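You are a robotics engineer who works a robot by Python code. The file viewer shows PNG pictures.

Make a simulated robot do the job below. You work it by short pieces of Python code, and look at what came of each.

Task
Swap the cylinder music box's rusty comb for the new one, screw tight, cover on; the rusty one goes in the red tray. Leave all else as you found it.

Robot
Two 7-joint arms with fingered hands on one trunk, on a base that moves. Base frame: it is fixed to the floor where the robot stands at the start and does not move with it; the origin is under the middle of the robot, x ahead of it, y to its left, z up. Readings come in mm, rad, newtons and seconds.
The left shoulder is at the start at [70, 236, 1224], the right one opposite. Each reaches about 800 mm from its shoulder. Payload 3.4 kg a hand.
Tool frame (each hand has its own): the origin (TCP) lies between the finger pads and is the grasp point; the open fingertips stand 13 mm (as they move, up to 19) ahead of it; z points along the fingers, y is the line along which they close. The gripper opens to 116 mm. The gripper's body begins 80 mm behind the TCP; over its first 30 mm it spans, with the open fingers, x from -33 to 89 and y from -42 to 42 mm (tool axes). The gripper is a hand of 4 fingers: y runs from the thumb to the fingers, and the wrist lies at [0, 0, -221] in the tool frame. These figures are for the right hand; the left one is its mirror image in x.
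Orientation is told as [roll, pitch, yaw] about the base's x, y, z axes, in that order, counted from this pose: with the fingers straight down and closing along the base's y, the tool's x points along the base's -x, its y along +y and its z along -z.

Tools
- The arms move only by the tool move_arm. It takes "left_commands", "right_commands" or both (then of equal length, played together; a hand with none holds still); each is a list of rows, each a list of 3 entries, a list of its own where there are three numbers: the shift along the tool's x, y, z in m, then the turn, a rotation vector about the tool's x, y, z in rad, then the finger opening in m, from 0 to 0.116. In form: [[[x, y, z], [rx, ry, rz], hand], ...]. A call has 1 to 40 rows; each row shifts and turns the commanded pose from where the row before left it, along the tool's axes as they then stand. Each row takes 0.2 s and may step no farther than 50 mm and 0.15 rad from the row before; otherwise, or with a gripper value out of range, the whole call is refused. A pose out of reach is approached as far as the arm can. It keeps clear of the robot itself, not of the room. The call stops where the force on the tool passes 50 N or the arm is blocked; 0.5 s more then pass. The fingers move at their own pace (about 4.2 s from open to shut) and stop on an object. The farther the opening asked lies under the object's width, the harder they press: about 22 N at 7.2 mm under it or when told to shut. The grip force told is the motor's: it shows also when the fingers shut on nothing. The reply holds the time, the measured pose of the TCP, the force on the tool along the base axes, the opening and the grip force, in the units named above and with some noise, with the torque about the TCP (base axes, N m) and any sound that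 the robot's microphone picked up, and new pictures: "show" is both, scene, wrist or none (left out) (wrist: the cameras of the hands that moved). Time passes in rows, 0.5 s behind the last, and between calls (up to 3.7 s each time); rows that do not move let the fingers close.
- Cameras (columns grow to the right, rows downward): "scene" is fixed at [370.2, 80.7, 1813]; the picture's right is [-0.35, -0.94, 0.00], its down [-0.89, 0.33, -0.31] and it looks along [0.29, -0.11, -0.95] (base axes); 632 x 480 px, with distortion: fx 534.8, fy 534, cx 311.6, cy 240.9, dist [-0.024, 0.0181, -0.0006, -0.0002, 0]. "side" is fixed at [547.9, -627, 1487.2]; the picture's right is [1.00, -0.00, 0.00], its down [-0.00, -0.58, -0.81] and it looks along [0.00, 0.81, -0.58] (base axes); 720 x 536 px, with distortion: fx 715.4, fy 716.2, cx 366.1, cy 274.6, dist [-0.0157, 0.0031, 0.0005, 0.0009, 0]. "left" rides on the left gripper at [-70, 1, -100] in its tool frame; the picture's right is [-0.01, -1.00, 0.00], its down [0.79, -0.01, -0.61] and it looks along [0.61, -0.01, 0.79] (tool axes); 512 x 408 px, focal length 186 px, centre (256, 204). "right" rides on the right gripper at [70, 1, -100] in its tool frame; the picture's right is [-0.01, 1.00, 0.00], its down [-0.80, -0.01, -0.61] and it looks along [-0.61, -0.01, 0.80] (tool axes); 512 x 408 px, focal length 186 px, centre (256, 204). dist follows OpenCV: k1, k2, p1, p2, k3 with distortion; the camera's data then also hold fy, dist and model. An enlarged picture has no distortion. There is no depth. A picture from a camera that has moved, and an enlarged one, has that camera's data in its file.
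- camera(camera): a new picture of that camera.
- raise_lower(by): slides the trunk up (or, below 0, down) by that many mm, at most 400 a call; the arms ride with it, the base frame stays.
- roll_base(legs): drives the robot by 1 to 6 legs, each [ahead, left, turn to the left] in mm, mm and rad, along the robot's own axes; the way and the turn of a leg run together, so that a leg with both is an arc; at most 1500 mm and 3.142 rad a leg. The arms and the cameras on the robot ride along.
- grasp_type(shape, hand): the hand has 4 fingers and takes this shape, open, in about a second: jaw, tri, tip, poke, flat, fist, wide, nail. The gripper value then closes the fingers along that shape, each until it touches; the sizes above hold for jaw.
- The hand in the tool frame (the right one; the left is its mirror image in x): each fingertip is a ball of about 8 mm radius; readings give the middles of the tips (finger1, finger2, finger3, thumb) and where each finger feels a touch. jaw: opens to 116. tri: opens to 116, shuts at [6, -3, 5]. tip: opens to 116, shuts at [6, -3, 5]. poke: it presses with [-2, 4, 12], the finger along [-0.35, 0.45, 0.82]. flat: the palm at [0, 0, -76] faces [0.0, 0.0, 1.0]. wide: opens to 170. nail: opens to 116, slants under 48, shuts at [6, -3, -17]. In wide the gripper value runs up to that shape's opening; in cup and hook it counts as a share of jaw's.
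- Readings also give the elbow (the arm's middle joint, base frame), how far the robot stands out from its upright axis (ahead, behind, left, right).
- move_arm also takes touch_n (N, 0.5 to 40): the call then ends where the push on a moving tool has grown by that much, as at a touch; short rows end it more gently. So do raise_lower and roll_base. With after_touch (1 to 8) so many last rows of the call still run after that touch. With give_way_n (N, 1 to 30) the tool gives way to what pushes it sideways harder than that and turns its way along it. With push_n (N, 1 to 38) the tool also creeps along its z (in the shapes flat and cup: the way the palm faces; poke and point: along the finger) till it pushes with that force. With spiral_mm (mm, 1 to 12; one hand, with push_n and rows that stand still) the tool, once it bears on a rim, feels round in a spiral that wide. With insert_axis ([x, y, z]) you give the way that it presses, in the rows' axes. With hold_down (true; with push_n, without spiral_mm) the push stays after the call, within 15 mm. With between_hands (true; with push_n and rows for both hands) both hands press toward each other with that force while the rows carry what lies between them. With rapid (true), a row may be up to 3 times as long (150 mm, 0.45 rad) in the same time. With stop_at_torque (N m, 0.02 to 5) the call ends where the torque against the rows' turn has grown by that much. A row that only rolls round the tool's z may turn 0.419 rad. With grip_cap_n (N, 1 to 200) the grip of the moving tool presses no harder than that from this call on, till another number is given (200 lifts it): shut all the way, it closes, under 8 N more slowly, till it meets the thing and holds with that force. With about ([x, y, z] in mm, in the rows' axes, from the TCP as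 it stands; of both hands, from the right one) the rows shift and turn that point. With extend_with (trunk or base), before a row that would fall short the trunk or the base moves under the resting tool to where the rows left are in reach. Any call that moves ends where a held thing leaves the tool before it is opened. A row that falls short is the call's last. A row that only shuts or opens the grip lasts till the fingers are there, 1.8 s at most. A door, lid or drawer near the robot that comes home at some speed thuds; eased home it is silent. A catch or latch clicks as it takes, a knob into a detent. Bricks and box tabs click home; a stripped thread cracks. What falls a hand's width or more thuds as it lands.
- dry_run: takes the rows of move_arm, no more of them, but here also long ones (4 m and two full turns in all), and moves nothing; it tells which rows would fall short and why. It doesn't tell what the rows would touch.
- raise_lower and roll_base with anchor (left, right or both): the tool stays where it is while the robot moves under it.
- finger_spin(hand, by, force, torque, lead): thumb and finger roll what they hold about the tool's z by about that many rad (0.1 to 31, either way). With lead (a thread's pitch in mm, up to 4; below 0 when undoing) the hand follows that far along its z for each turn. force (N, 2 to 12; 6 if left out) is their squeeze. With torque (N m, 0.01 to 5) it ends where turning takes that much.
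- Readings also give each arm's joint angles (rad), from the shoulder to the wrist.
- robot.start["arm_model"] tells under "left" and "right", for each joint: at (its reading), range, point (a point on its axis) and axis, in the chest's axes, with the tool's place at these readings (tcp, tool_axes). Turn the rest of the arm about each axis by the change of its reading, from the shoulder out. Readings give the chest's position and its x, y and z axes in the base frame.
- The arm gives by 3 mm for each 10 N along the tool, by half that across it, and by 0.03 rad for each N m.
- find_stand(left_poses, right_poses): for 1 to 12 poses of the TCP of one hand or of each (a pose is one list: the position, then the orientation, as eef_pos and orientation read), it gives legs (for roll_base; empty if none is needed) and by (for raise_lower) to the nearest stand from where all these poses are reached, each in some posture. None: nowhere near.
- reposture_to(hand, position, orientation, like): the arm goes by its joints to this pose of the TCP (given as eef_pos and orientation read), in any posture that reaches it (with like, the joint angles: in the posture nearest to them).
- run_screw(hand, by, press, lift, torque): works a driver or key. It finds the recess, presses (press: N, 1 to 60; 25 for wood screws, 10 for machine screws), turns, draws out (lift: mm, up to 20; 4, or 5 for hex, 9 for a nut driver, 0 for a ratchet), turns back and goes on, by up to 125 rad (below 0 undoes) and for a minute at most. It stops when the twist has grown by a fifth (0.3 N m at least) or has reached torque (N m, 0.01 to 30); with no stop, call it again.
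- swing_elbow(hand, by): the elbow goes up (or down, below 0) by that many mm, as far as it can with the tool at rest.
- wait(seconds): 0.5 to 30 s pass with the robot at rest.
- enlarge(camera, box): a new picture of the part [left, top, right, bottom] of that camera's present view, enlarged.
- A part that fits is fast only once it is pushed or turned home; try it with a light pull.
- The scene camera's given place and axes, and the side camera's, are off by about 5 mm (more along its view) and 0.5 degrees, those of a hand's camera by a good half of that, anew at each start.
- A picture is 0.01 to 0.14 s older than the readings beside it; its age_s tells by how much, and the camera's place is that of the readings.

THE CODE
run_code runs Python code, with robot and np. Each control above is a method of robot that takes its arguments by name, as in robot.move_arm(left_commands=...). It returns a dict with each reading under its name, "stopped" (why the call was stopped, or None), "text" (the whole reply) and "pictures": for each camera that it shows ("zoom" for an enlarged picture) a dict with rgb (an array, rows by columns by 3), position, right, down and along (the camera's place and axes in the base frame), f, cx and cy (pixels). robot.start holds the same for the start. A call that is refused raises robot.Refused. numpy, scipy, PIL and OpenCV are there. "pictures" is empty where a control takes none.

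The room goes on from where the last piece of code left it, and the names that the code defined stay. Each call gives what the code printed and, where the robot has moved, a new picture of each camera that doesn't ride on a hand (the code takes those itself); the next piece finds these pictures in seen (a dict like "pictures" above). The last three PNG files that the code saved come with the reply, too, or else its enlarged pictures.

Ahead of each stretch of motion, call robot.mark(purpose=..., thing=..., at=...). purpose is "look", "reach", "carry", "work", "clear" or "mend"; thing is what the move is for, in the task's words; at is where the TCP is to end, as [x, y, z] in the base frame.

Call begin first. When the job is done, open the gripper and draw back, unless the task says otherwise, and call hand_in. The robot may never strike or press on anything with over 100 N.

Request:
begin()

```text
The code runs in /workdir/runs/start0.
t: 0.0
left_eef_pos: [443.7, 120.6, 1092.2]
left_orientation: [0.001, 0.003, -0.001]
left_ft_force: [0.1, -0.1, -0.2]
left_torque: [-0.02, 0.06, 0.0]
left_gripper_width: 116.1
left_grasp_force: 0.0
left_shape: jaw
left_fingertips: [[-19.3, 66.3, 4.4], [18.9, 66.5, 4.6], [18.1, -66.0, 4.2], [-19.0, -65.5, 5.6]]
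left_joint angles: [1.44, 0.606, -1.133, 1.819, -1.59, 1.948, -0.386]
left_elbow: [306.7, 369.0, 1203.9]
right_eef_pos: [386.6, -259.9, 1126.1]
right_orientation: [0.002, 0.001, -0.001]
right_ft_force: [1.1, 0.2, -0.1]
right_torque: [0.0, 0.04, 0.01]
right_gripper_width: 115.6
right_grasp_force: 0.0
right_shape: jaw
right_fingertips: [[18.8, 65.9, 4.8], [-19.0, 65.8, 4.3], [-19.2, -65.4, 4.9], [18.5, -66.1, 5.4]]
right_joint angles: [-0.232, 2.297, 0.436, 2.096, -0.894, 1.328, 2.262]
right_elbow: [137.8, -432.6, 1403.6]
trunk travel left (down, up): [-730.0, 210.0]
robot x, y, heading: [2.7, -1.2, -0.002]
stands out: [540.0, 263.0, 441.0, 511.0]
chest position: [2.5, -0.8, 1223.9]
chest axes: [[1.0, 0.0, -0.0025], [0.0, 1.0, 0.0005], [0.0025, -0.0005, 1.0]]
at 0 s; pictures: scene, side
```

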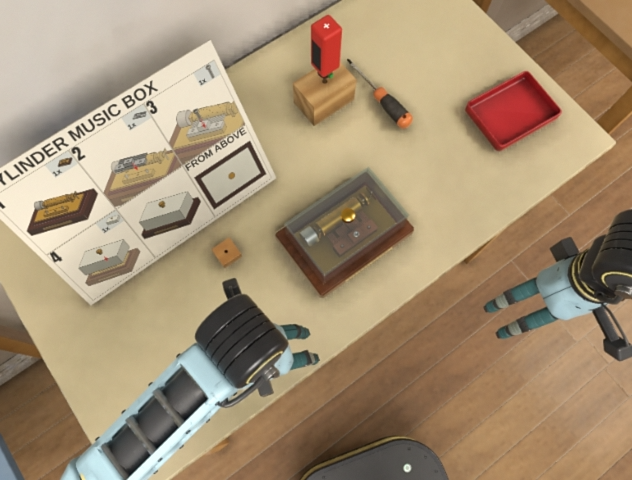

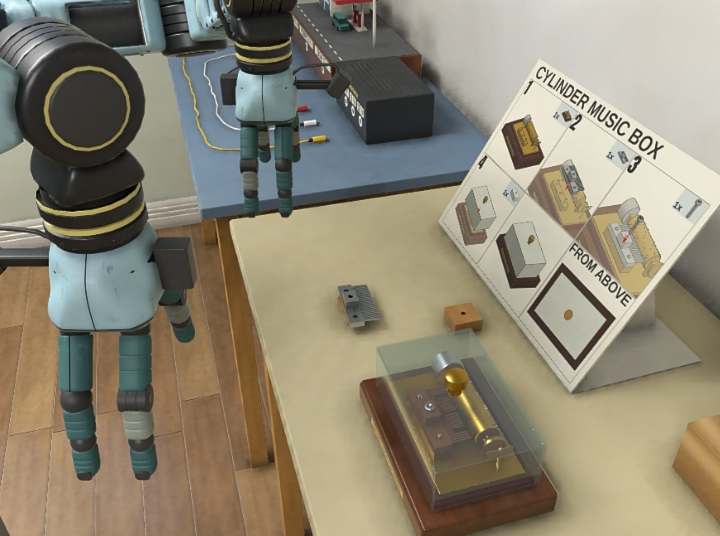

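```python
from PIL import Image
import cv2
def save(p,name):
    Image.fromarray(p['rgb']).save(name)
print(robot.start.keys())
print({k:(v if k!='rgb' else v.shape) for k,v in robot.start['pictures']['scene'].items()})
Z={}
def zoom(cam,box,name):
    r=robot.enlarge(camera=cam,box=box)
    p=r['pictures']['zoom']; Z[name]=p; save(p,name+'.png')
    return p
p=zoom('scene',[0,30,290,310],'sheet')
print({k:(v if k!='rgb' else v.shape) for k,v in p.items()})
zoom('scene',[265,160,425,300],'box')
zoom('side',[340,310,580,536],'sbox')
```

```text
dict_keys(['stopped', 'text', 't', 'left_eef_pos', 'left_orientation', 'left_ft_force', 'left_torque', 'left_gripper_width', 'left_grasp_force', 'left_shape', 'left_fingertips', 'left_joint angles', 'left_elbow', 'right_eef_pos', 'right_orientation', 'right_ft_force', 'right_torque', 'right_gripper_width', 'right_grasp_force', 'right_shape', 'right_fingertips', 'right_joint angles', 'right_elbow', 'trunk travel left (down, up)', 'robot x, y, heading', 'stands out', 'chest position', 'chest axes', 'pictures', 'arm_model'])
{'position': array([ 370.2,   80.7, 1813. ]), 'right': array([-0.347 , -0.9379,  0.    ]), 'down': array([-0.8908,  0.3295, -0.313 ]), 'along': array([ 0.2935, -0.1086, -0.9498]), 'f': 534.8, 'cx': 311.6, 'cy': 240.9, 'fy': 534.0, 'dist': array([-0.024 ,  0.0181, -0.0006, -0.0002,  0.    ]), 'model': 'radial', 'age_s': 0.11, 'rgb': (480, 632, 3)}
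{'position': array([ 370.2,   80.7, 1813. ]), 'right': array([-0.347 , -0.9379,  0.    ]), 'down': array([-0.8908,  0.3295, -0.313 ]), 'along': array([ 0.2935, -0.1086, -0.9498]), 'f': 907.1, 'cx': 553.0, 'cy': 360.4, 'age_s': 0.11, 'rgb': (479, 632, 3)}
at 0 s; pictures: sheet.png, box.png, sbox.png
```

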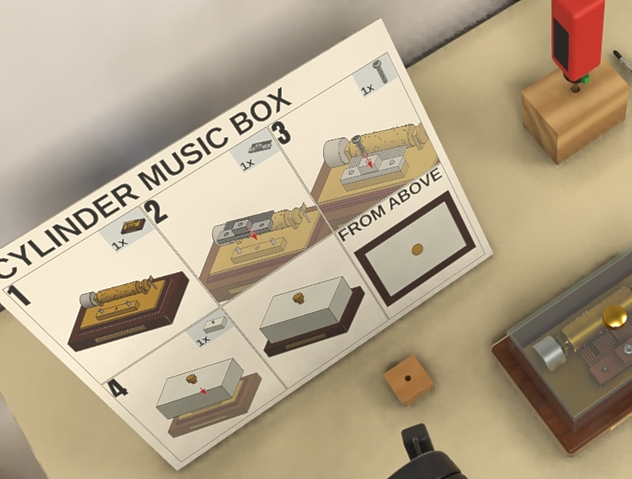

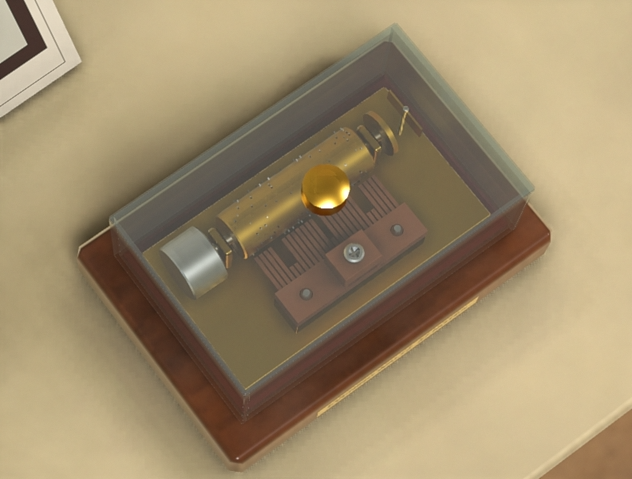

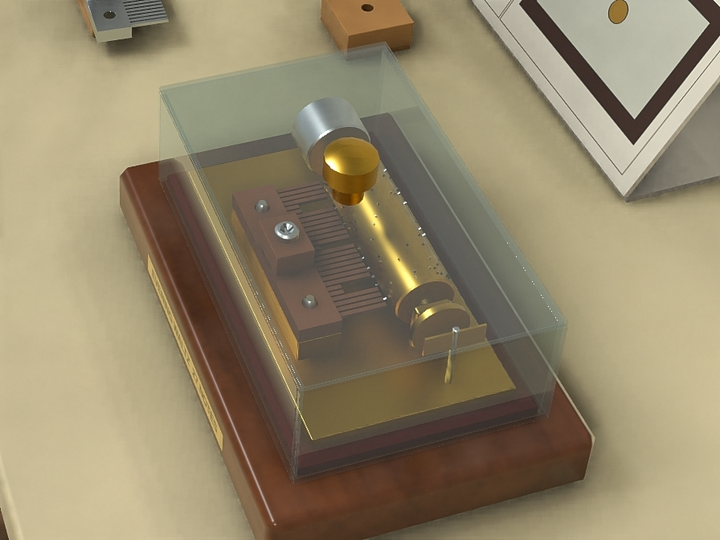

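```python
zoom('scene',[280,5,425,140],'drivers')
zoom('side',[320,265,500,350],'scomb')
zoom('scene',[90,70,260,210],'sheet2')
```

```text
at 0 s; pictures: drivers.png, scomb.png, sheet2.png
```

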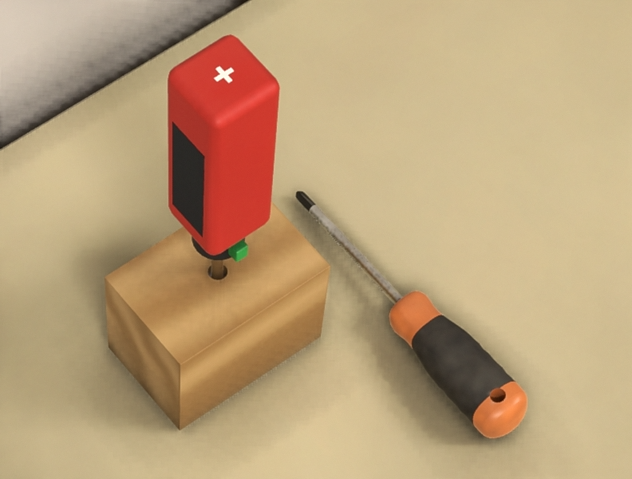

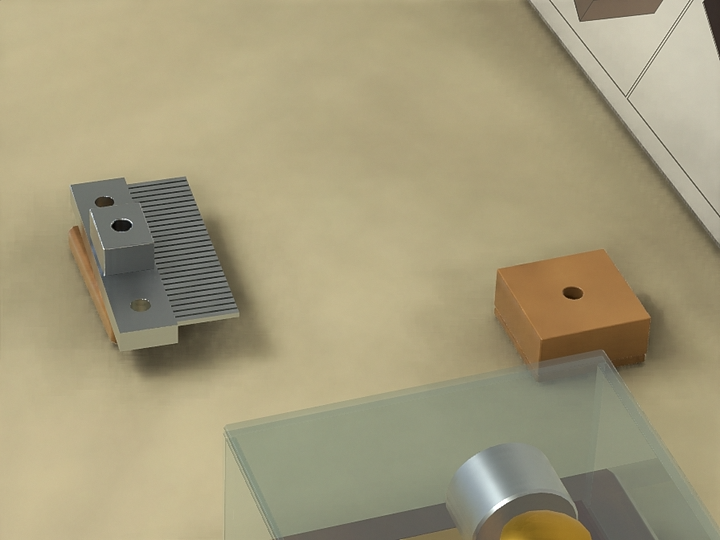

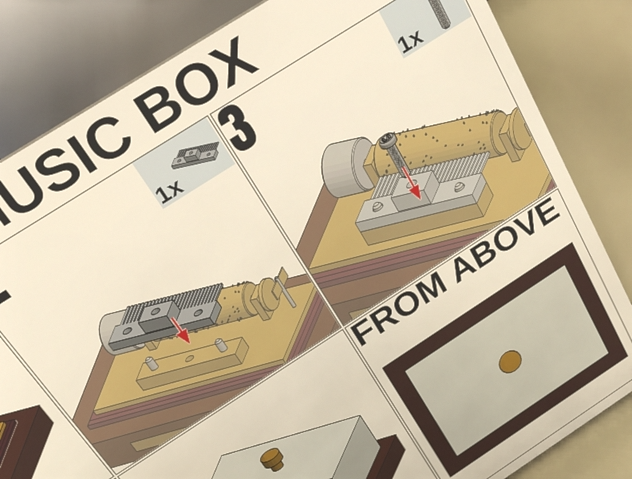

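```python
P={}
def cam(c,name):
    r=robot.camera(camera=c); p=r['pictures'][c]; P[name]=p; save(p,name+'.png'); return p
p=cam('left','l0'); print({k:(v if k!='rgb' else v.shape) for k,v in p.items()})
cam('right','r0')
zoom('side',[500,140,720,300],'ssheet')
```

```text
{'position': array([ 514.8,  119.5, 1193.4]), 'right': array([ 0.0097, -1.    ,  0.001 ]), 'down': array([-0.7941, -0.0071,  0.6077]), 'along': array([-0.6076, -0.0067, -0.7942]), 'f': 185.7, 'cx': 256.0, 'cy': 204.0, 'age_s': 0.113, 'rgb': (408, 512, 3)}
at 0 s; pictures: l0.png, r0.png, ssheet.png
```

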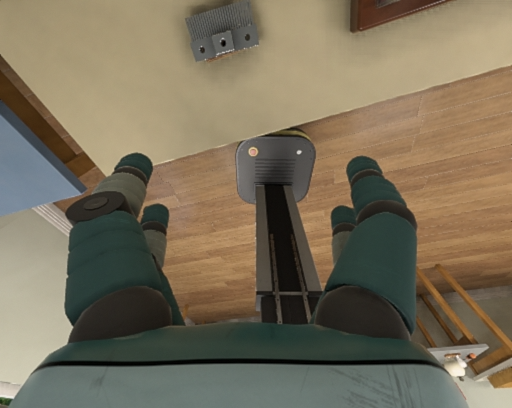

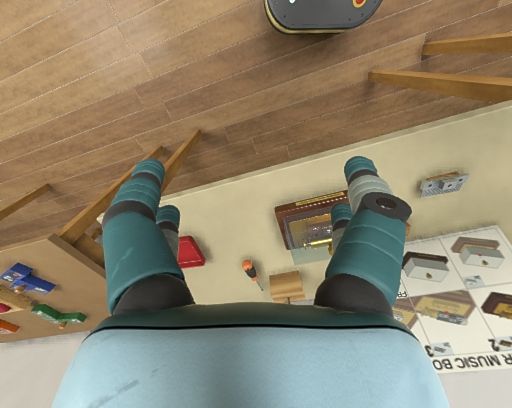

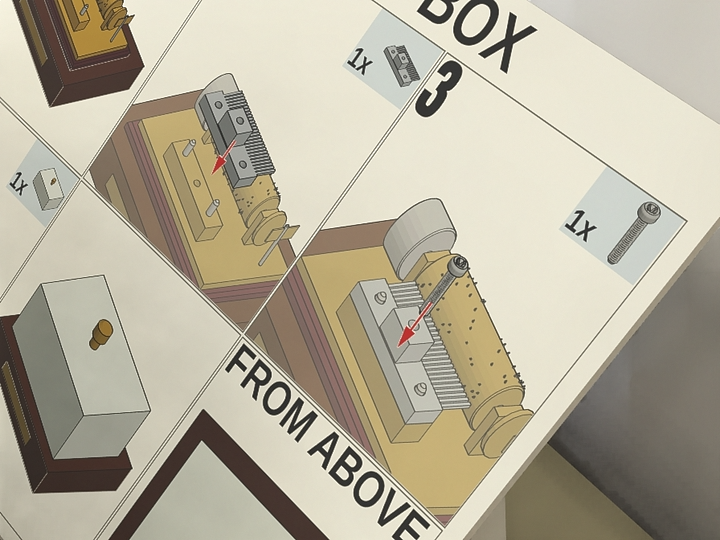

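```python
zoom('scene',[300,45,360,95],'bar')
zoom('scene',[320,195,390,260],'comb_s')
zoom('side',[395,355,515,460],'comb_d')
```

```text
at 0 s; pictures: bar.png, comb_s.png, comb_d.png
```

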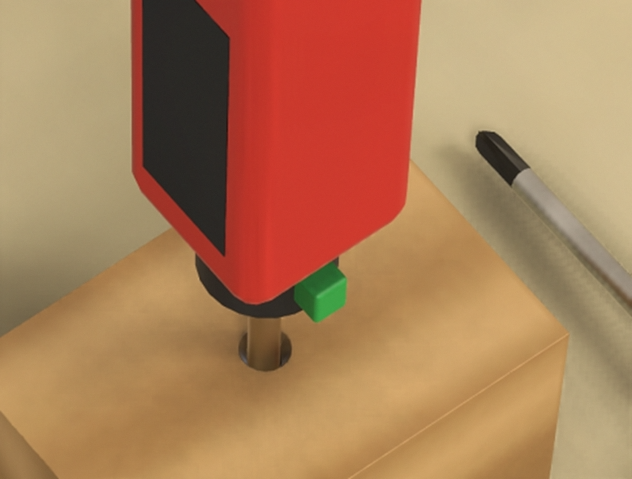

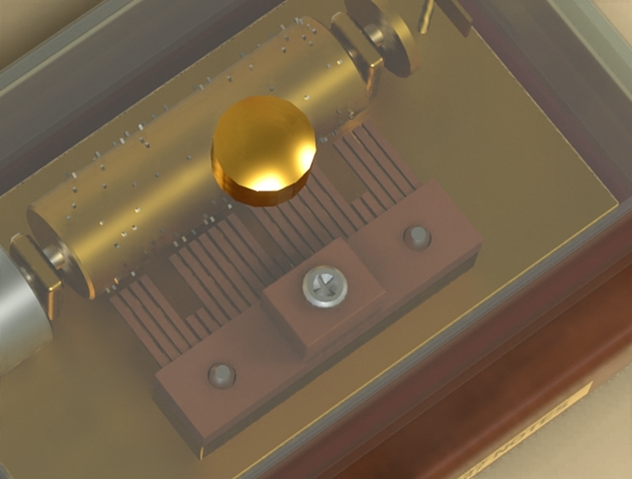

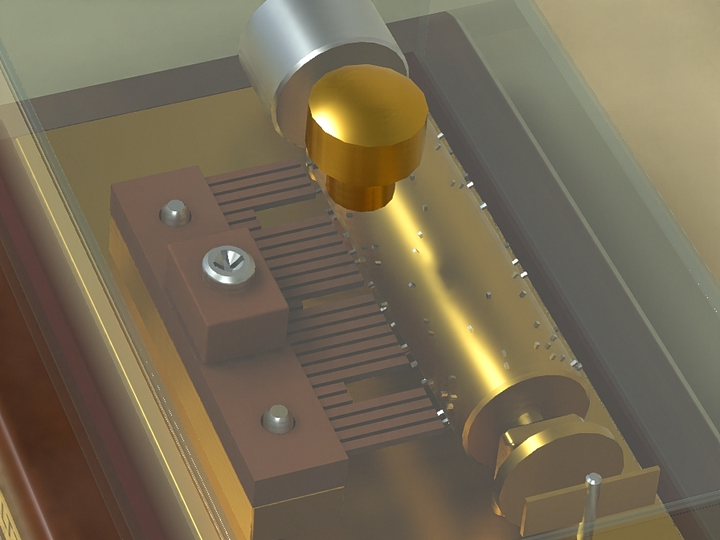

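```python
zoom('scene',[450,60,580,160],'tray')
zoom('left',[175,0,275,75],'lcomb')
zoom('right',[230,180,360,310],'rbox')
import json
print(robot.start['arm_model'])
```

```text
{'left': {'at': [1.43955, 0.60615, -1.1322, 1.81951, -1.58947, 1.94814, -0.38519], 'range': [[-1.15192, 2.96706], [-0.40143, 2.56563], [-2.56563, 2.56563], [0.03491, 2.51327], [-2.86234, 2.86234], [-2.00713, 2.00713], [-3.00197, 3.00197]], 'point': [[67.0, 169.7, 0.2], [67.0, 236.6, 0.2], [133.8, 283.4, -8.5], [306.1, 371.1, -18.6], [366.5, 298.1, 17.0], [438.4, 120.3, 93.4], [438.5, 120.3, 38.4]], 'axis': [[0.0, -1.0, 0.0005], [0.1284, 0.0005, 0.9917], [-0.8151, -0.5696, 0.1058], [0.1237, -0.3495, -0.9287], [-0.348, 0.8612, -0.3705], [0.9268, 0.3755, 0.0023], [-0.003, 0.0012, 1.0]], 'slides': [False, False, False, False, False, False, False], 'tcp': [439.0, 120.1, -128.0], 'tool_axes': [[-1.0, 0.0003, -0.003], [0.0003, 1.0, -0.0012], [0.003, -0.0012, -1.0]]}, 'right': {'at': [-0.23178, 2.29738, 0.43598, 2.09666, -0.89378, 1.32732, 2.26142], 'range': [[-1.15192, 2.96706], [-0.40143, 2.56563], [-2.56563, 2.56563], [0.03491, 2.51327], [-2.86234, 2.86234], [-2.00713, 2.00713], [-3.00197, 3.00197]], 'point': [[67.0, -168.6, 0.3], [67.0, -235.5, 0.4], [79.3, -296.8, 53.5], [135.6, -431.9, 180.3], [225.9, -386.3, 174.7], [380.6, -258.9, 125.8], [380.9, -258.8, 70.8]], 'axis': [[0.0, -1.0, 0.0005], [-0.9738, 0.0001, 0.2273], [0.151, -0.7472, 0.6472], [-0.2572, 0.6025, 0.7555], [0.7497, 0.6177, -0.2374], [-0.6364, 0.7714, -0.0027], [0.0046, 0.0004, -1.0]], 'slides': [False, False, False, False, False, False, False], 'tcp': [381.7, -258.8, -95.7], 'tool_axes': [[-1.0, 0.0008, -0.0046], [0.0008, 1.0, 0.0004], [0.0046, 0.0004, -1.0]]}}
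at 0 s; pictures: tray.png, lcomb.png, rbox.png
```

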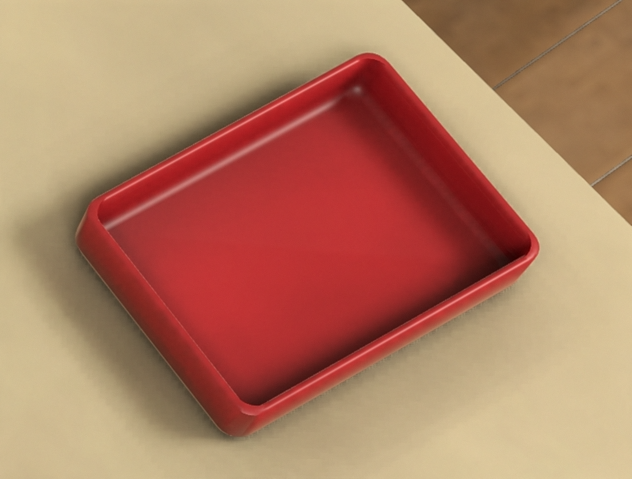

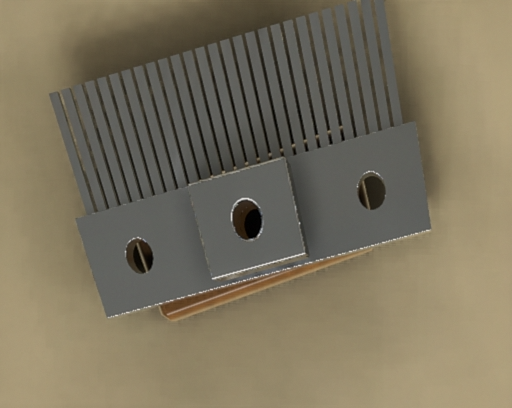

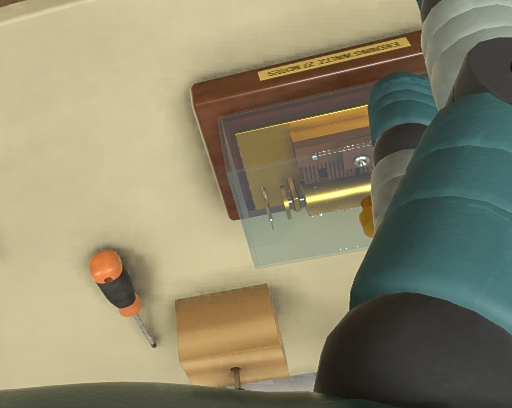

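```python
np.set_printoptions(precision=2,suppress=True,linewidth=160)
def ray(p,u,v):
    fx=p['f']; fy=p.get('fy',fx)
    if 'dist' in p and p['dist'] is not None:
        K=np.array([[fx,0,p['cx']],[0,fy,p['cy']],[0,0,1.]])
        x,y=cv2.undistortPoints(np.array([[[u,v]]],float),K,np.array(p['dist']))[0,0]
    else: x=(u-p['cx'])/fx; y=(v-p['cy'])/fy
    d=x*np.array(p['right'])+y*np.array(p['down'])+np.array(p['along'])
    return np.array(p['position'],float),d/np.linalg.norm(d)
def tri(*obs):
    A=np.zeros((3,3));b=np.zeros(3);rs=[]
    for p,u,v in obs:
        o,d=ray(p,u,v);M=np.eye(3)-np.outer(d,d);A+=M;b+=M@o;rs.append((o,M))
    X=np.linalg.solve(A,b)
    return X,[round(float(np.linalg.norm(M@(X-o))),1) for o,M in rs]
def onz(p,u,v,z):
    o,d=ray(p,u,v);return o+d*(z-o[2])/d[2]
def proj(p,X):
    d=np.array(X,float)-p['position'];z=d@p['along']
    return np.array([p['cx']+p['f']*(d@p['right'])/z,p['cy']+p.get('fy',p['f'])*(d@p['down'])/z])
S0=robot.start['pictures']['scene'];D0=robot.start['pictures']['side']
print('screw',tri((Z['comb_s'],325,285),(Z['comb_d'],229,262)),tri((Z['comb_s'],325,285),(Z['comb_d'],229,262),(Z['rbox'],362,161)))
print('pinL',tri((Z['comb_s'],221,373),(Z['comb_d'],175,206)))
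print('pinR',tri((Z['comb_s'],418,234),(Z['comb_d'],278,412)),tri((Z['comb_s'],418,234),(Z['comb_d'],278,412),(Z['rbox'],314,157)))
print('knob top',tri((Z['comb_s'],264,143),(Z['comb_d'],368,104)))
print('cover near-right top',tri((Z['box'],535,188),(Z['sbox'],298,388)))
print('cover far-right top',tri((Z['box'],395,23),(Z['sbox'],568,320),(Z['rbox'],255,268)))
print('cover far-left top',tri((Z['box'],109,218),(Z['sbox'],386,43)))
print('cover near-left top',tri((Z['box'],246,394),(Z['sbox'],160,88)))
print('screwblock hole',tri((Z['sheet'],408,378),(Z['scomb'],573,292)))
print('newcomb hole',tri((Z['lcomb'],246,218),(Z['scomb'],122,225)))
print('newcomb L',tri((Z['lcomb'],139,255),(Z['scomb'],104,201)))
print('newcomb R',tri((Z['lcomb'],371,190),(Z['scomb'],141,304)))
print('stand near-left top',tri((Z['drivers'],181,364),(D0,690,423)))
print('stand near-left bottom',tri((Z['drivers'],180,429),(D0,673,466),(Z['rbox'],267,285)))
print('stand near-right bottom',tri((Z['drivers'],321,336),(Z['rbox'],176,300)))
print('stand hole',tri((Z['drivers'],218,272),(Z['rbox'],236,370)))
```

```text
screw (array([621.59, -96.99, 937.02]), [4.6, 4.6]) (array([621.62, -97.63, 934.17]), [5.4, 4.5, 2.8])
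pinL (array([613.18, -68.29, 924.16]), [4.8, 4.8])
pinR (array([ 629.81, -125.41,  923.89]), [4.5, 4.5]) (array([ 629.89, -126.55,  921.32]), [5.3, 4.5, 3.1])
knob top (array([647.87, -89.1 , 973.59]), [4.3, 4.3])
cover near-right top (array([ 618.  , -193.24,  948.95]), [4.7, 4.7])
cover far-right top (array([ 729.29, -162.49,  947.5 ]), [4.2, 3.9, 3.8])
cover far-left top (array([677.7 ,  14.76, 949.69]), [4.3, 4.3])
cover near-left top (array([567.47, -18.  , 949.91]), [5.3, 5.3])
screwblock hole (array([687.59, 126.55, 882.62]), [5.2, 5.2])
newcomb hole (array([531.92, 160.78, 883.55]), [1.8, 1.8])
newcomb L (array([525.02, 191.07, 871.13]), [1.9, 1.9])
newcomb R (array([538.42, 130.27, 873.06]), [1.6, 1.6])
stand near-left top (array([ 888.41, -117.2 ,  930.69]), [2.2, 2.2])
stand near-left bottom (array([ 889.  , -117.79,  860.  ]), [3.3, 2.9, 2.6])
stand near-right bottom (array([ 925.66, -218.21,  852.82]), [0.7, 0.7])
stand hole (array([ 942.1 , -158.09,  924.28]), [0.3, 0.3])
at 0 s; pictures: none, as the robot has not moved
```

```python
TH=np.radians(16.1); U=np.array([np.cos(TH),np.sin(TH),0]); V=np.array([-np.sin(TH),np.cos(TH),0]); O=np.array([621.6,-97.6,0])
def T(u,v,z): return O+u*U+v*V+np.array([0,0,z])
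def uv(X): d=np.array(X)-O; return np.array([d@U,d@V,d[2]])
def projd(p,X):
    d=np.asarray(X,float)-p['position'];z=d@p['along'];x=d@p['right']/z;y=d@p['down']/z
    if 'dist' in p:
        k1,k2,p1,p2,k3=p['dist'];r2=x*x+y*y;s=1+k1*r2+k2*r2*r2
        x,y=x*s+2*p1*x*y+p2*(r2+2*x*x),y*s+p1*(r2+2*y*y)+2*p2*x*y
    return np.stack([p['cx']+p['f']*x,p['cy']+p.get('fy',p['f'])*y],-1)
def plan(p,z,name):
    uu,vv=np.meshgrid(np.arange(500,-300,-1.25),np.arange(750,-650,-1.25),indexing='ij')
    X=O+uu[...,None]*U+vv[...,None]*V+np.array([0,0,z]);m=projd(p,X).astype(np.float32)
    im=cv2.remap(p['rgb'],m[...,0],m[...,1],cv2.INTER_CUBIC)
    for u in range(-200,500,100):
        r=int((500-u)/1.25);cv2.line(im,(0,r),(2000,r),(0,0,255),1);cv2.putText(im,str(u),(2,r-2),0,.4,(255,255,255))
    for v in range(-600,800,100):
        c=int((750-v)/1.25);cv2.line(im,(c,0),(c,2000),(0,0,255),1);cv2.putText(im,str(v),(c+2,12),0,.4,(255,255,255))
    Image.fromarray(im).save(name)
plan(S0,858,'plan.png')
for z in (1070,1080,1090,1100): print(z,onz(Z['drivers'],224,75,z))
print(onz(Z['drivers'],218,272,928))
print('tray',[uv(onz(Z['tray'],*q,885)) for q in [(88,205),(372,48),(545,248),(247,422)]])
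print('base front',onz(S0,372,445,200),onz(S0,372,445,300),tri((S0,407,468),(P['r0'],293,0)),tri((S0,407,468),(P['l0'],299,152)))
zoom('left',[210,110,340,330],'lrobot')
```

```text
1070 [ 950.68 -160.95 1070.  ]
1080 [ 942.87 -157.7  1080.  ]
1090 [ 935.06 -154.44 1090.  ]
1100 [ 927.24 -151.19 1100.  ]
[ 939.88 -157.36  928.  ]
tray [array([ 103.98, -365.28,  885.  ]), array([  89.81, -515.87,  885.  ]), array([ -25.26, -505.59,  885.  ]), array([ -11.34, -349.45,  885.  ])]
base front [237.92 -52.73 200.  ] [246.13 -44.46 300.  ] (array([ 145.26, -118.67,  233.18]), [6.9, 6.9]) (array([ 158.26, -105.9 ,  291.19]), [4.7, 4.7])
at 0 s; pictures: plan.png, lrobot.png
```

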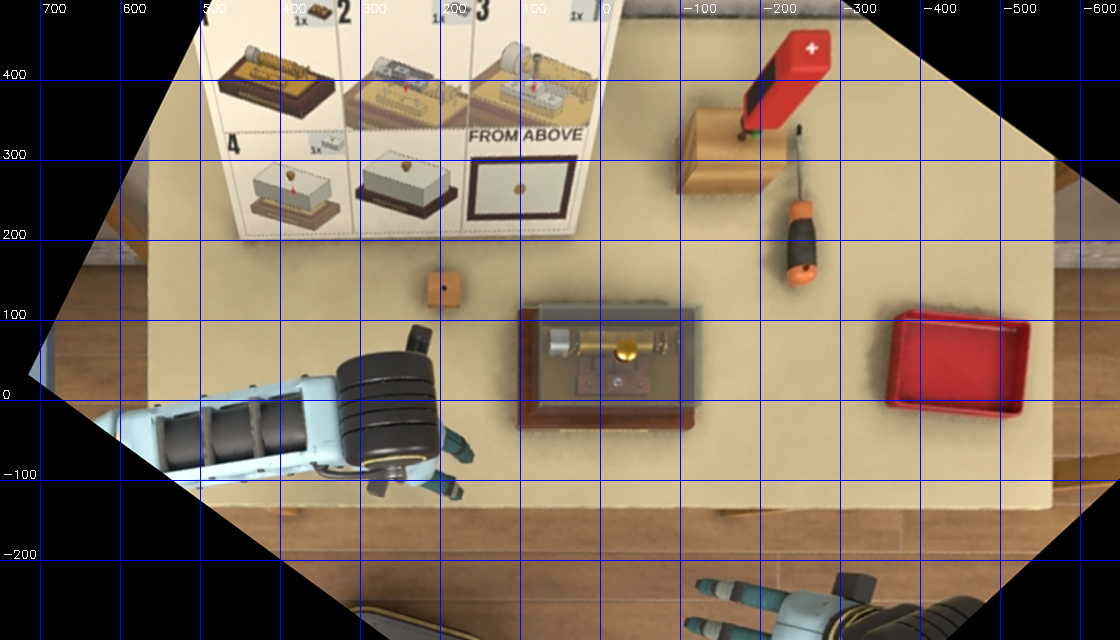

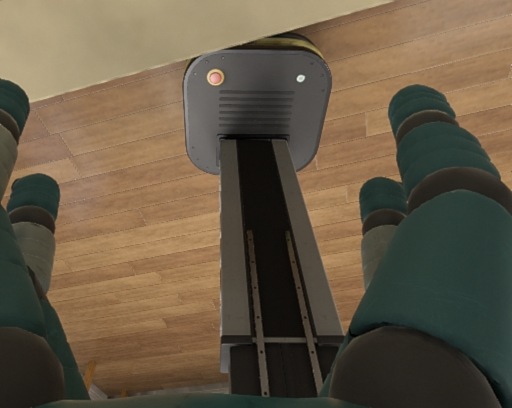

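```python
for i in range(4):
    r=robot.camera(camera='left'); p=r['pictures']['left']
    print(list(r.keys()) if i==0 else '', r.get('left_eef_pos'),p['position'],p['along']*1000)
print(r['text'])
zoom('scene',[295,8,360,60],'dtop')
zoom('side',[660,400,720,490],'sstand')
def pose(u,v,z,yaw): return [*map(float,T(u,v,z)),0,0,float(np.radians(yaw))]
print(robot.find_stand(left_poses=[pose(27,0,970,16),pose(0,0,935,-74),pose(15,-412,885,-74),pose(-15,273,885,-74),pose(30,440,945,16)],right_poses=[pose(291,-146,1005,16),pose(291,-146,1100,16),pose(0,0,1080,106)])['text'])
```

```text
['stopped', 'text', 'taken', 'pictures'] None [ 514.8  119.5 1193.4] [-607.6   -6.7 -794.2]
 None [ 514.8  119.5 1193.4] [-607.6   -6.7 -794.2]
 None [ 514.8  119.5 1193.4] [-607.6   -6.7 -794.2]
 None [ 514.8  119.5 1193.4] [-607.6   -6.7 -794.2]
taken
legs: None
by: None
at 0 s; pictures: scene, side, dtop.png, sstand.png
```

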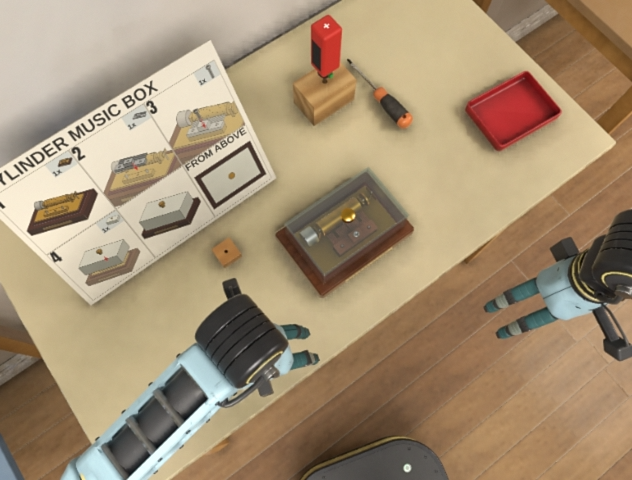

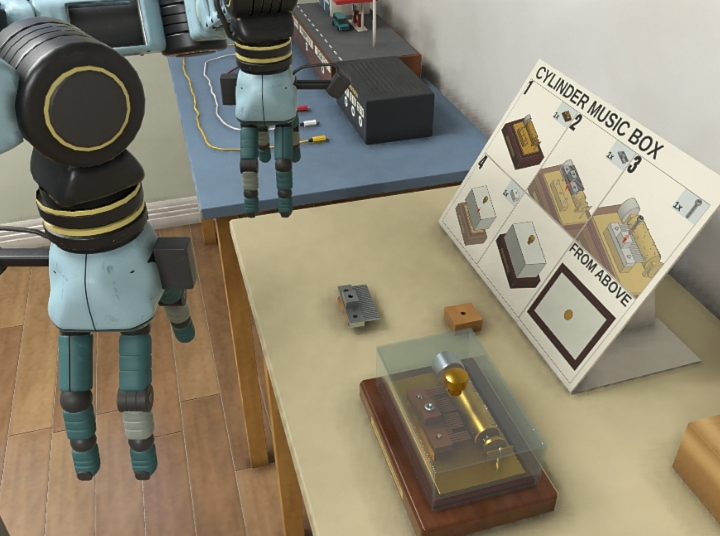

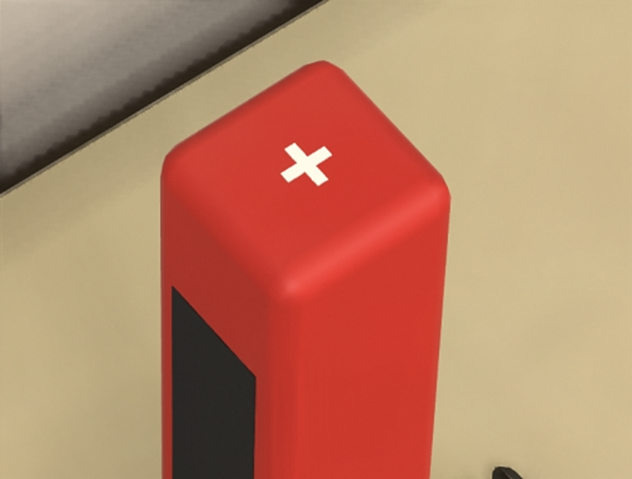

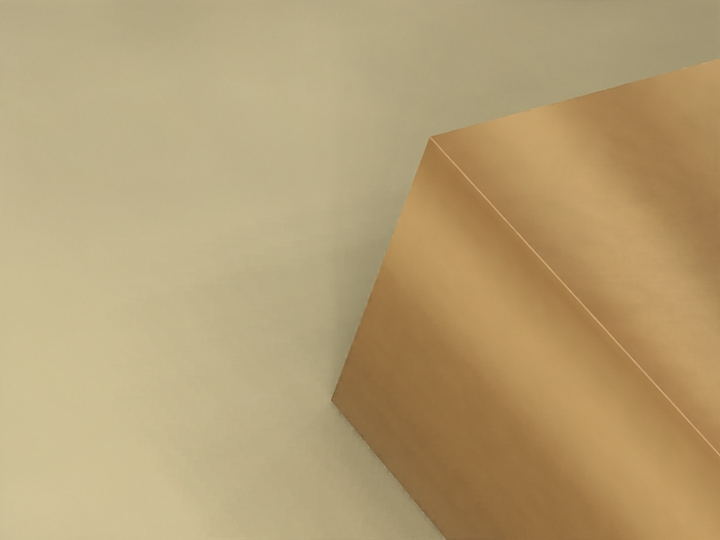

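```python
from scipy.spatial.transform import Rotation as Rot
from scipy.optimize import least_squares
R0=np.diag([-1.,1,-1])
def Rof(rpy): return Rot.from_euler('xyz',rpy).as_matrix()@R0
def rpyof(R): return Rot.from_matrix(R@R0.T).as_euler('xyz')
st=robot.start
for h,n in (('left','l0'),('right','r0')):
    R=Rof(st[h+'_orientation']);p=P[n]
    print(h,R.T@(p['position']-st[h+'_eef_pos']),1000*R.T@p['right'],1000*R.T@p['along'])
AM=st['arm_model']
def fk(h,q):
    m=AM[h];R=np.eye(3);t=np.zeros(3);pts=[]
    for i in range(7):
        a=np.array(m['axis'][i]);a/=np.linalg.norm(a);c=np.array(m['point'][i]);pts.append(R@c+t)
        Ri=Rot.from_rotvec(a*(q[i]-m['at'][i])).as_matrix();t=t+R@(c-Ri@c);R=R@Ri
    return R@np.array(m['tcp'])+t,R@np.array(m['tool_axes']).T,np.array(pts)
for q4 in (0.035,0.2,0.4,0.6,2.5):
    q=list(AM['left']['at']);q[3]=q4;_,_,pts=fk('left',q);print(q4,np.linalg.norm(pts[5]-pts[1]))
# driver dimensions
ax=onz(Z['bar'],265,350,928);print('hole',ax,uv(ax))
def onplane(p,u,v,X0,n):
    o,d=ray(p,u,v);return o+d*((X0-o)@n)/(d@n)
print('top',uv(onplane(Z['dtop'],306,164,ax,U)))
zt=onplane(Z['dtop'],306,164,ax,U)[2]
for q in [(161,172),(325,61),(451,197),(288,296),(240,103),(390,120),(370,247),(225,232)]: print(q,uv(onz(Z['dtop'],*q,zt-3))-uv(ax))
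for w in (18,20):
  print([uv(onplane(Z[n],a,b,ax+w*V,V))-uv(ax)*[1,1,0] for n,a,b in [('dtop',173,286),('dtop',255,377),('bar',143,165),('bar',225,256)]])
print('bar',[uv(onplane(Z['bar'],a,b,ax+w*V,V))-uv(ax)*[1,1,0] for a,b,w in [(319,295,3.5),(319,323,3.5),(347,279,-3.5),(346,305,-3.5),(333,300,0),(295,303,3.5)]])
print('body bottom',uv(onplane(Z['bar'],330,257,ax-17*U,U)),'collar bottom',uv(onplane(Z['bar'],290,314,ax,V))-uv(ax)*[1,1,0])
print(robot.find_stand(left_poses=[pose(27,0,970,16),pose(0,0,935,-74),pose(-15,273,885,-74),pose(30,440,945,16)],right_poses=[pose(291,-146,1005,16),pose(291,-146,1100,16),pose(0,0,1080,106)])['text'])
print(robot.find_stand(left_poses=[pose(0,0,935,-74),pose(15,-412,885,-74)])['text'])
print(uv([0,0,0]))
```

```text
left [ -70.8    -0.93 -101.41] [ -10.7  -999.99   -2.03] [605.21  -8.1  796.01]
right [ 68.8    0.53 -99.33] [ -11.2  1000.01   -0.41] [-607.3    -6.48  794.48]
0.035 577.91882986321
0.2 579.8507446885038
0.4 576.9192014783014
0.6 568.2389504063004
2.5 238.04314590162346
hole [ 940.01 -157.15  928.  ] [ 289.4  -145.52  928.  ]
top [ 289.4  -144.6  1084.49]
(161, 172) [ 16.22  21.62 153.49]
(325, 61) [ 18.27 -17.26 153.49]
(451, 197) [-19.46 -17.49 153.49]
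(288, 296) [-19.19  19.28 153.49]
(240, 103) [ 19.98   0.91 153.49]
(390, 120) [  0.68 -18.88 153.49]
(370, 247) [-19.47   0.96 153.49]
(225, 232) [ -1.27  20.11 153.49]
[array([  17.42,   18.  , 1046.83]), array([  -8.47,   18.  , 1047.22]), array([ 17.46,  18.  , 983.09]), array([ -9.05,  18.  , 983.99])]
[array([  14.71,   20.  , 1050.99]), array([ -11.04,   20.  , 1051.38]), array([ 14.75,  20.  , 987.6 ]), array([-11.61,  20.  , 988.49])]
bar [array([-20.41,   3.5 , 972.42]), array([-20.88,   3.5 , 963.94]), array([-20.22,  -3.5 , 971.5 ]), array([-20.42,  -3.5 , 963.37]), array([-20.55,   0.  , 968.05]), array([-13.19,   3.5 , 961.67])]
body bottom [ 272.4  -147.09  976.45] collar bottom [ -7.5    0.   948.67]
legs: [[375.0, -150.0, 0.0], [0.0, 0.0, 0.524]]
by: 0.0
legs: [[300.0, -525.0, 0.0]]
by: 0.0
[-570.15  266.15    0.  ]
at 0 s; pictures: scene, side
```

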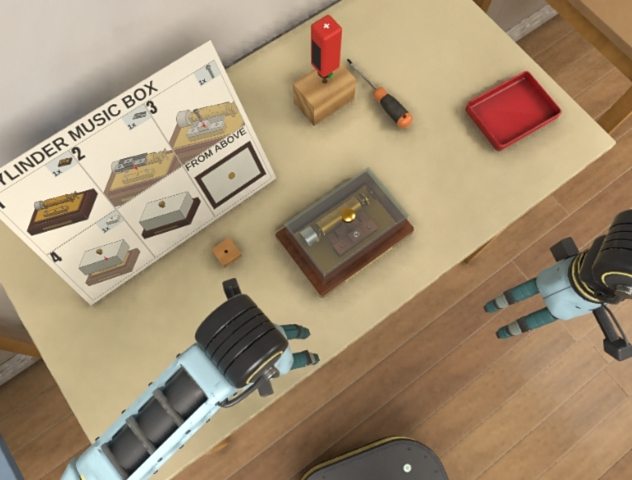

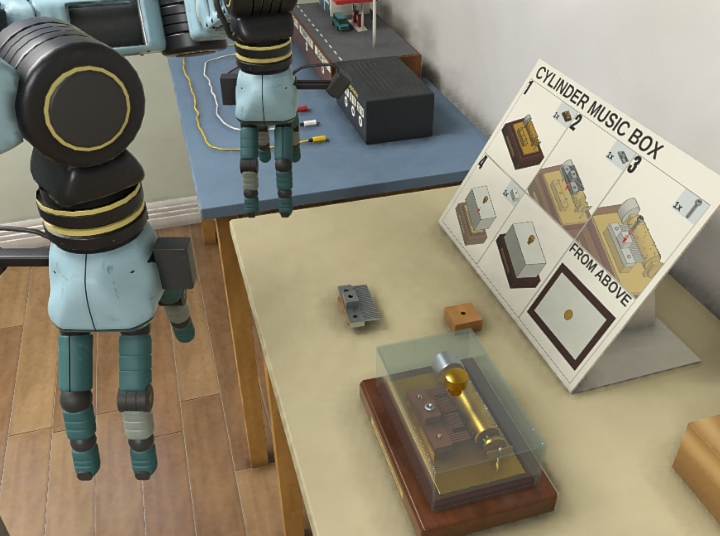

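```python
last=robot.start
KEYS=['eef_pos','orientation','ft_force','torque','gripper_width','grasp_force','joint angles','elbow']
def show(r,hands=('left','right')):
    global last; last=r
    print('t',r.get('t'),'stopped',r.get('stopped'))
    for h in hands:
        print(h,'uvz',uv(r[h+'_eef_pos']),{k:r.get(h+'_'+k) for k in KEYS})
    known=set(robot.start.keys())
    ex={k:v for k,v in r.items() if k not in known}
    if ex: print(ex)
def mark(purpose,thing,X): robot.mark(purpose=purpose,thing=thing,at=[round(float(x),1) for x in X])
mark('reach','music box cover',T(63,197,1092))
r=robot.roll_base(legs=[[233,-254,0.457]])
print(r['text']); show(r); print(uv([*r['robot x, y, heading'][:2],0]))
cam('left','l1');cam('right','r1')
for h,n in (('left','l1'),('right','r1')):
    R=Rof(r[h+'_orientation']);p=P[n]
    print(h,R.T@(p['position']-r[h+'_eef_pos']),1000*R.T@p['right'],1000*R.T@p['along'])
```

```text
t: 2.7
left_eef_pos: [631.4, 108.2, 1093.2]
left_orientation: [0.002, 0.004, 0.453]
left_ft_force: [0.5, -0.6, 0.2]
left_torque: [0.03, 0.01, -0.02]
left_gripper_width: 116.1
left_grasp_force: 0.1
left_shape: jaw
left_fingertips: [[-19.3, 66.3, 4.4], [18.9, 66.5, 4.6], [18.1, -66.0, 4.2], [-19.0, -65.5, 5.6]]
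left_joint angles: [1.44, 0.606, -1.133, 1.819, -1.588, 1.95, -0.384]
left_elbow: [398.3, 280.6, 1202.5]
right_eef_pos: [745.9, -257.1, 1126.2]
right_orientation: [0.001, 0.003, 0.452]
right_ft_force: [0.1, -0.2, -0.1]
right_torque: [0.01, 0.02, 0.0]
right_gripper_width: 115.6
right_grasp_force: 0.0
right_shape: jaw
right_fingertips: [[18.8, 65.9, 4.8], [-19.0, 65.8, 4.3], [-19.2, -65.4, 4.9], [18.5, -66.1, 5.4]]
right_joint angles: [-0.234, 2.299, 0.436, 2.094, -0.892, 1.328, 2.26]
right_elbow: [596.0, -520.1, 1405.9]
trunk travel left (down, up): [-730.0, 210.0]
robot x, y, heading: [282.6, -191.4, 0.45]
stands out: [541.0, 263.0, 440.0, 511.0]
chest position: [287.7, -191.9, 1222.9]
chest axes: [[0.8992, 0.4375, -0.0034], [-0.4375, 0.8992, 0.0011], [0.0035, 0.0005, 1.0]]
t 2.7 stopped None
left uvz [  66.49  195.01 1093.2 ] {'eef_pos': [631.4, 108.2, 1093.2], 'orientation': [0.002, 0.004, 0.453], 'ft_force': [0.5, -0.6, 0.2], 'torque': [0.03, 0.01, -0.02], 'gripper_width': 116.1, 'grasp_force': 0.1, 'joint angles': [1.44, 0.606, -1.133, 1.819, -1.588, 1.95, -0.384], 'elbow': [398.3, 280.6, 1202.5]}
right uvz [  75.19 -187.71 1126.2 ] {'eef_pos': [745.9, -257.1, 1126.2], 'orientation': [0.001, 0.003, 0.452], 'ft_force': [0.1, -0.2, -0.1], 'torque': [0.01, 0.02, 0.0], 'gripper_width': 115.6, 'grasp_force': 0.0, 'joint angles': [-0.234, 2.299, 0.436, 2.094, -0.892, 1.328, 2.26], 'elbow': [596.0, -520.1, 1405.9]}
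[-351.72    3.89    0.  ]
left [-70.39   1.   -99.08] [   -6.72 -1000.      -1.33] [606.01  -5.13 795.42]
right [ 68.65   1.27 -98.09] [ -8.69 999.92  -2.23] [-606.29   -3.42  795.18]
at 3 s; pictures: scene, side, l1.png, r1.png
```

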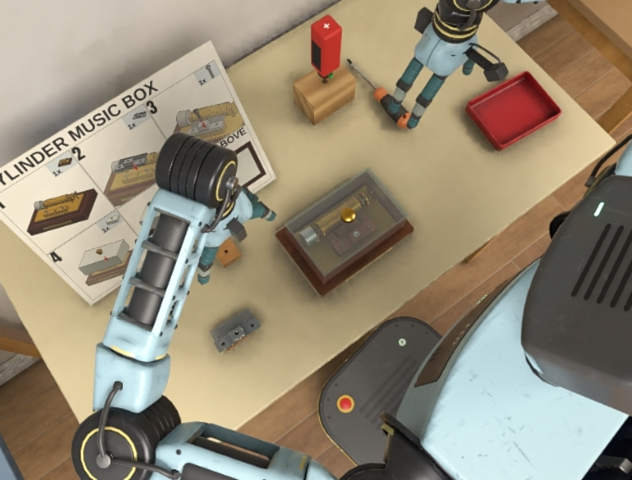

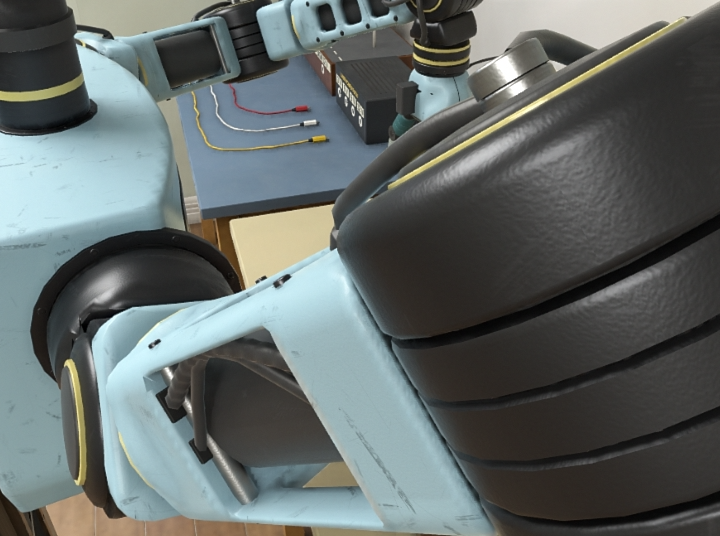

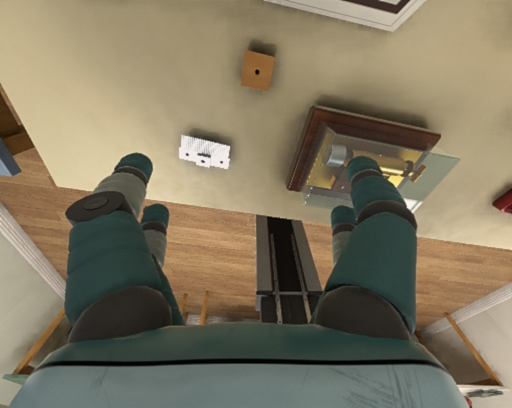

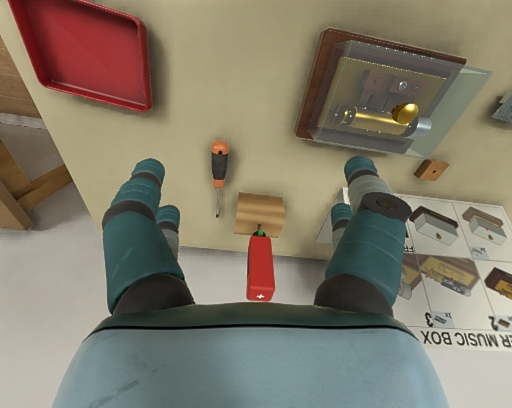

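```python
zoom('right',[220,185,300,310],'r1drv')
zoom('right',[345,55,445,135],'r1box')
zoom('scene',[200,300,275,360],'s1comb')
```

```text
at 3 s; pictures: r1drv.png, r1box.png, s1comb.png
```

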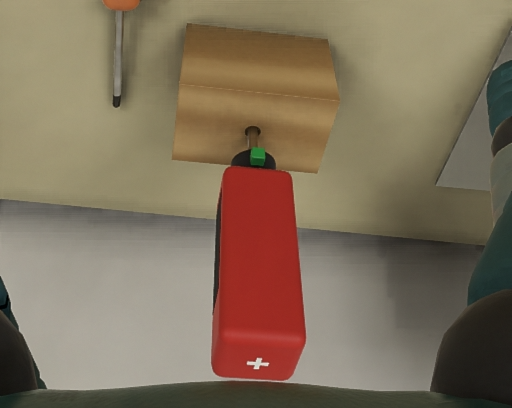

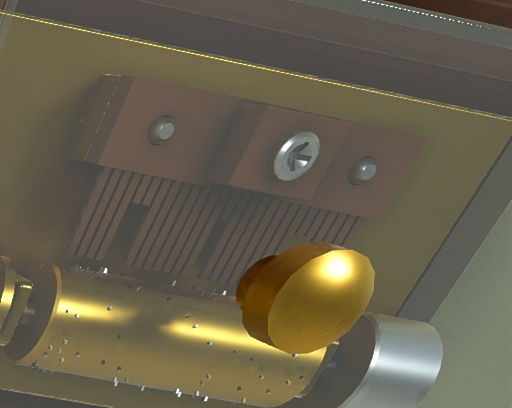

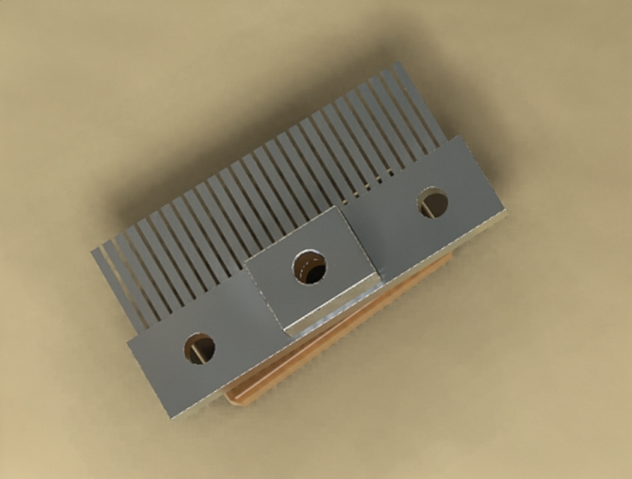

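```python
zoom('left',[170,120,240,180],'l1comb')
zoom('left',[225,45,295,100],'l1blk')
zoom('left',[280,95,470,240],'l1box')
```

```text
at 3 s; pictures: l1comb.png, l1blk.png, l1box.png
```

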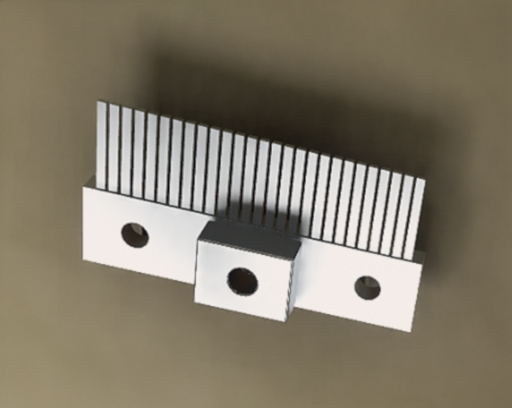

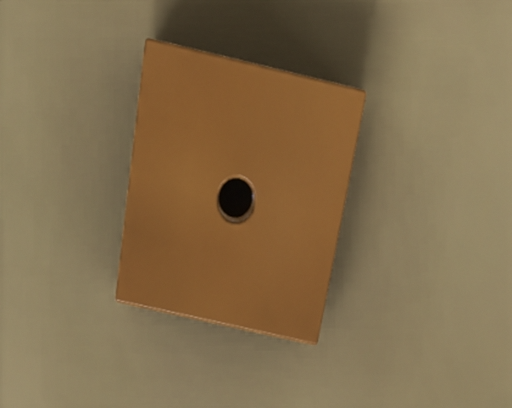

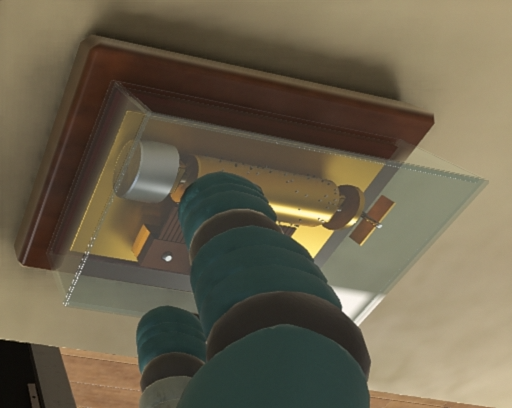

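```python
zoom('right',[240,215,282,248],'r1bar')
zoom('right',[290,15,505,190],'r1cov')
zoom('right',[405,150,460,190],'r1blk')
```

```text
at 3 s; pictures: r1bar.png, r1cov.png, r1blk.png
```

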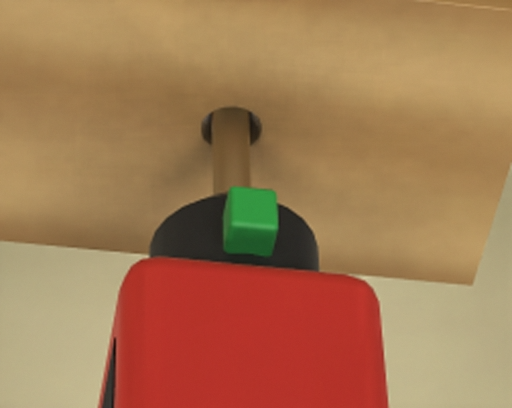

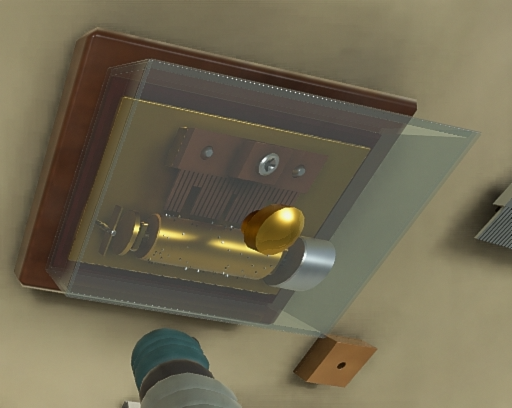

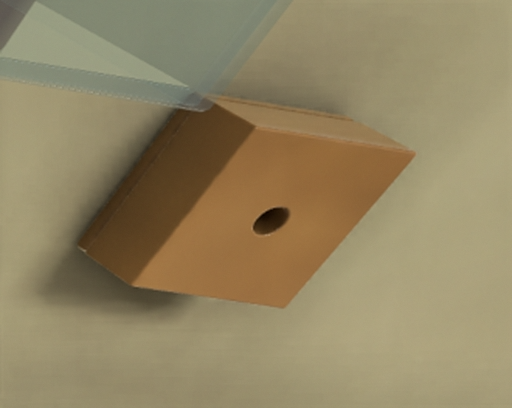

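```python
CM={'left':dict(p=np.array([-70.,1,-100]),right=np.array([-0.0087,-1,-0.0015]),along=np.array([0.606,-0.0065,0.795])),
    'right':dict(p=np.array([70.,1,-100]),right=np.array([-0.0095,1,-0.001]),along=np.array([-0.6065,-0.005,0.795]))}
for h in CM:
    a=CM[h]['along']/np.linalg.norm(CM[h]['along']);r_=CM[h]['right']-a*(a@CM[h]['right']);r_/=np.linalg.norm(r_)
    CM[h]['R']=np.stack([r_,np.cross(a,r_),a],1)
def toolcam(h,p):
    q=dict(p);q['position']=CM[h]['p'];q['right'],q['down'],q['along']=CM[h]['R'].T;return q
def sphere_outline(p,C,r,n=60):
    d=np.array(C,float)-p['position'];L=np.linalg.norm(d);d/=L;a=np.cross(d,[0.3,0.5,0.8]);a/=np.linalg.norm(a);b=np.cross(d,a);s=r/L
    t=np.linspace(0,2*np.pi,n)[:,None]
    return projd(p,p['position']+L*(d*np.sqrt(1-s*s)+s*(a*np.cos(t)+b*np.sin(t))))
def zoomq(cam,box,name):
    p=robot.enlarge(camera=cam,box=[int(round(b)) for b in box])['pictures']['zoom'];Z[name]=p;return p
def drawpts(im,pts,col=(255,0,0),r=1):
    for q in np.atleast_2d(pts):
        if np.all(np.abs(q)<5000): cv2.circle(im,(int(round(q[0]*16)),int(round(q[1]*16))),int(r*16),col,-1,cv2.LINE_AA,4)
rows=[]
for h in ('left','right'):
    ims=[]
    for i,b in enumerate(([95,145,205,233],[300,145,410,233])):
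        p=zoomq(h,b,f'{h}tips{i}');q=toolcam(h,p);im=p['rgb'].copy()
        for sx in (19,-19):
            for sy in (66,-66): drawpts(im,sphere_outline(q,[sx,sy,5],8))
        ims.append(im)
    rows.append(np.hstack(ims))
Image.fromarray(np.vstack(rows)).save('tips.png')
```

```text
at 3 s; pictures: tips.png
```

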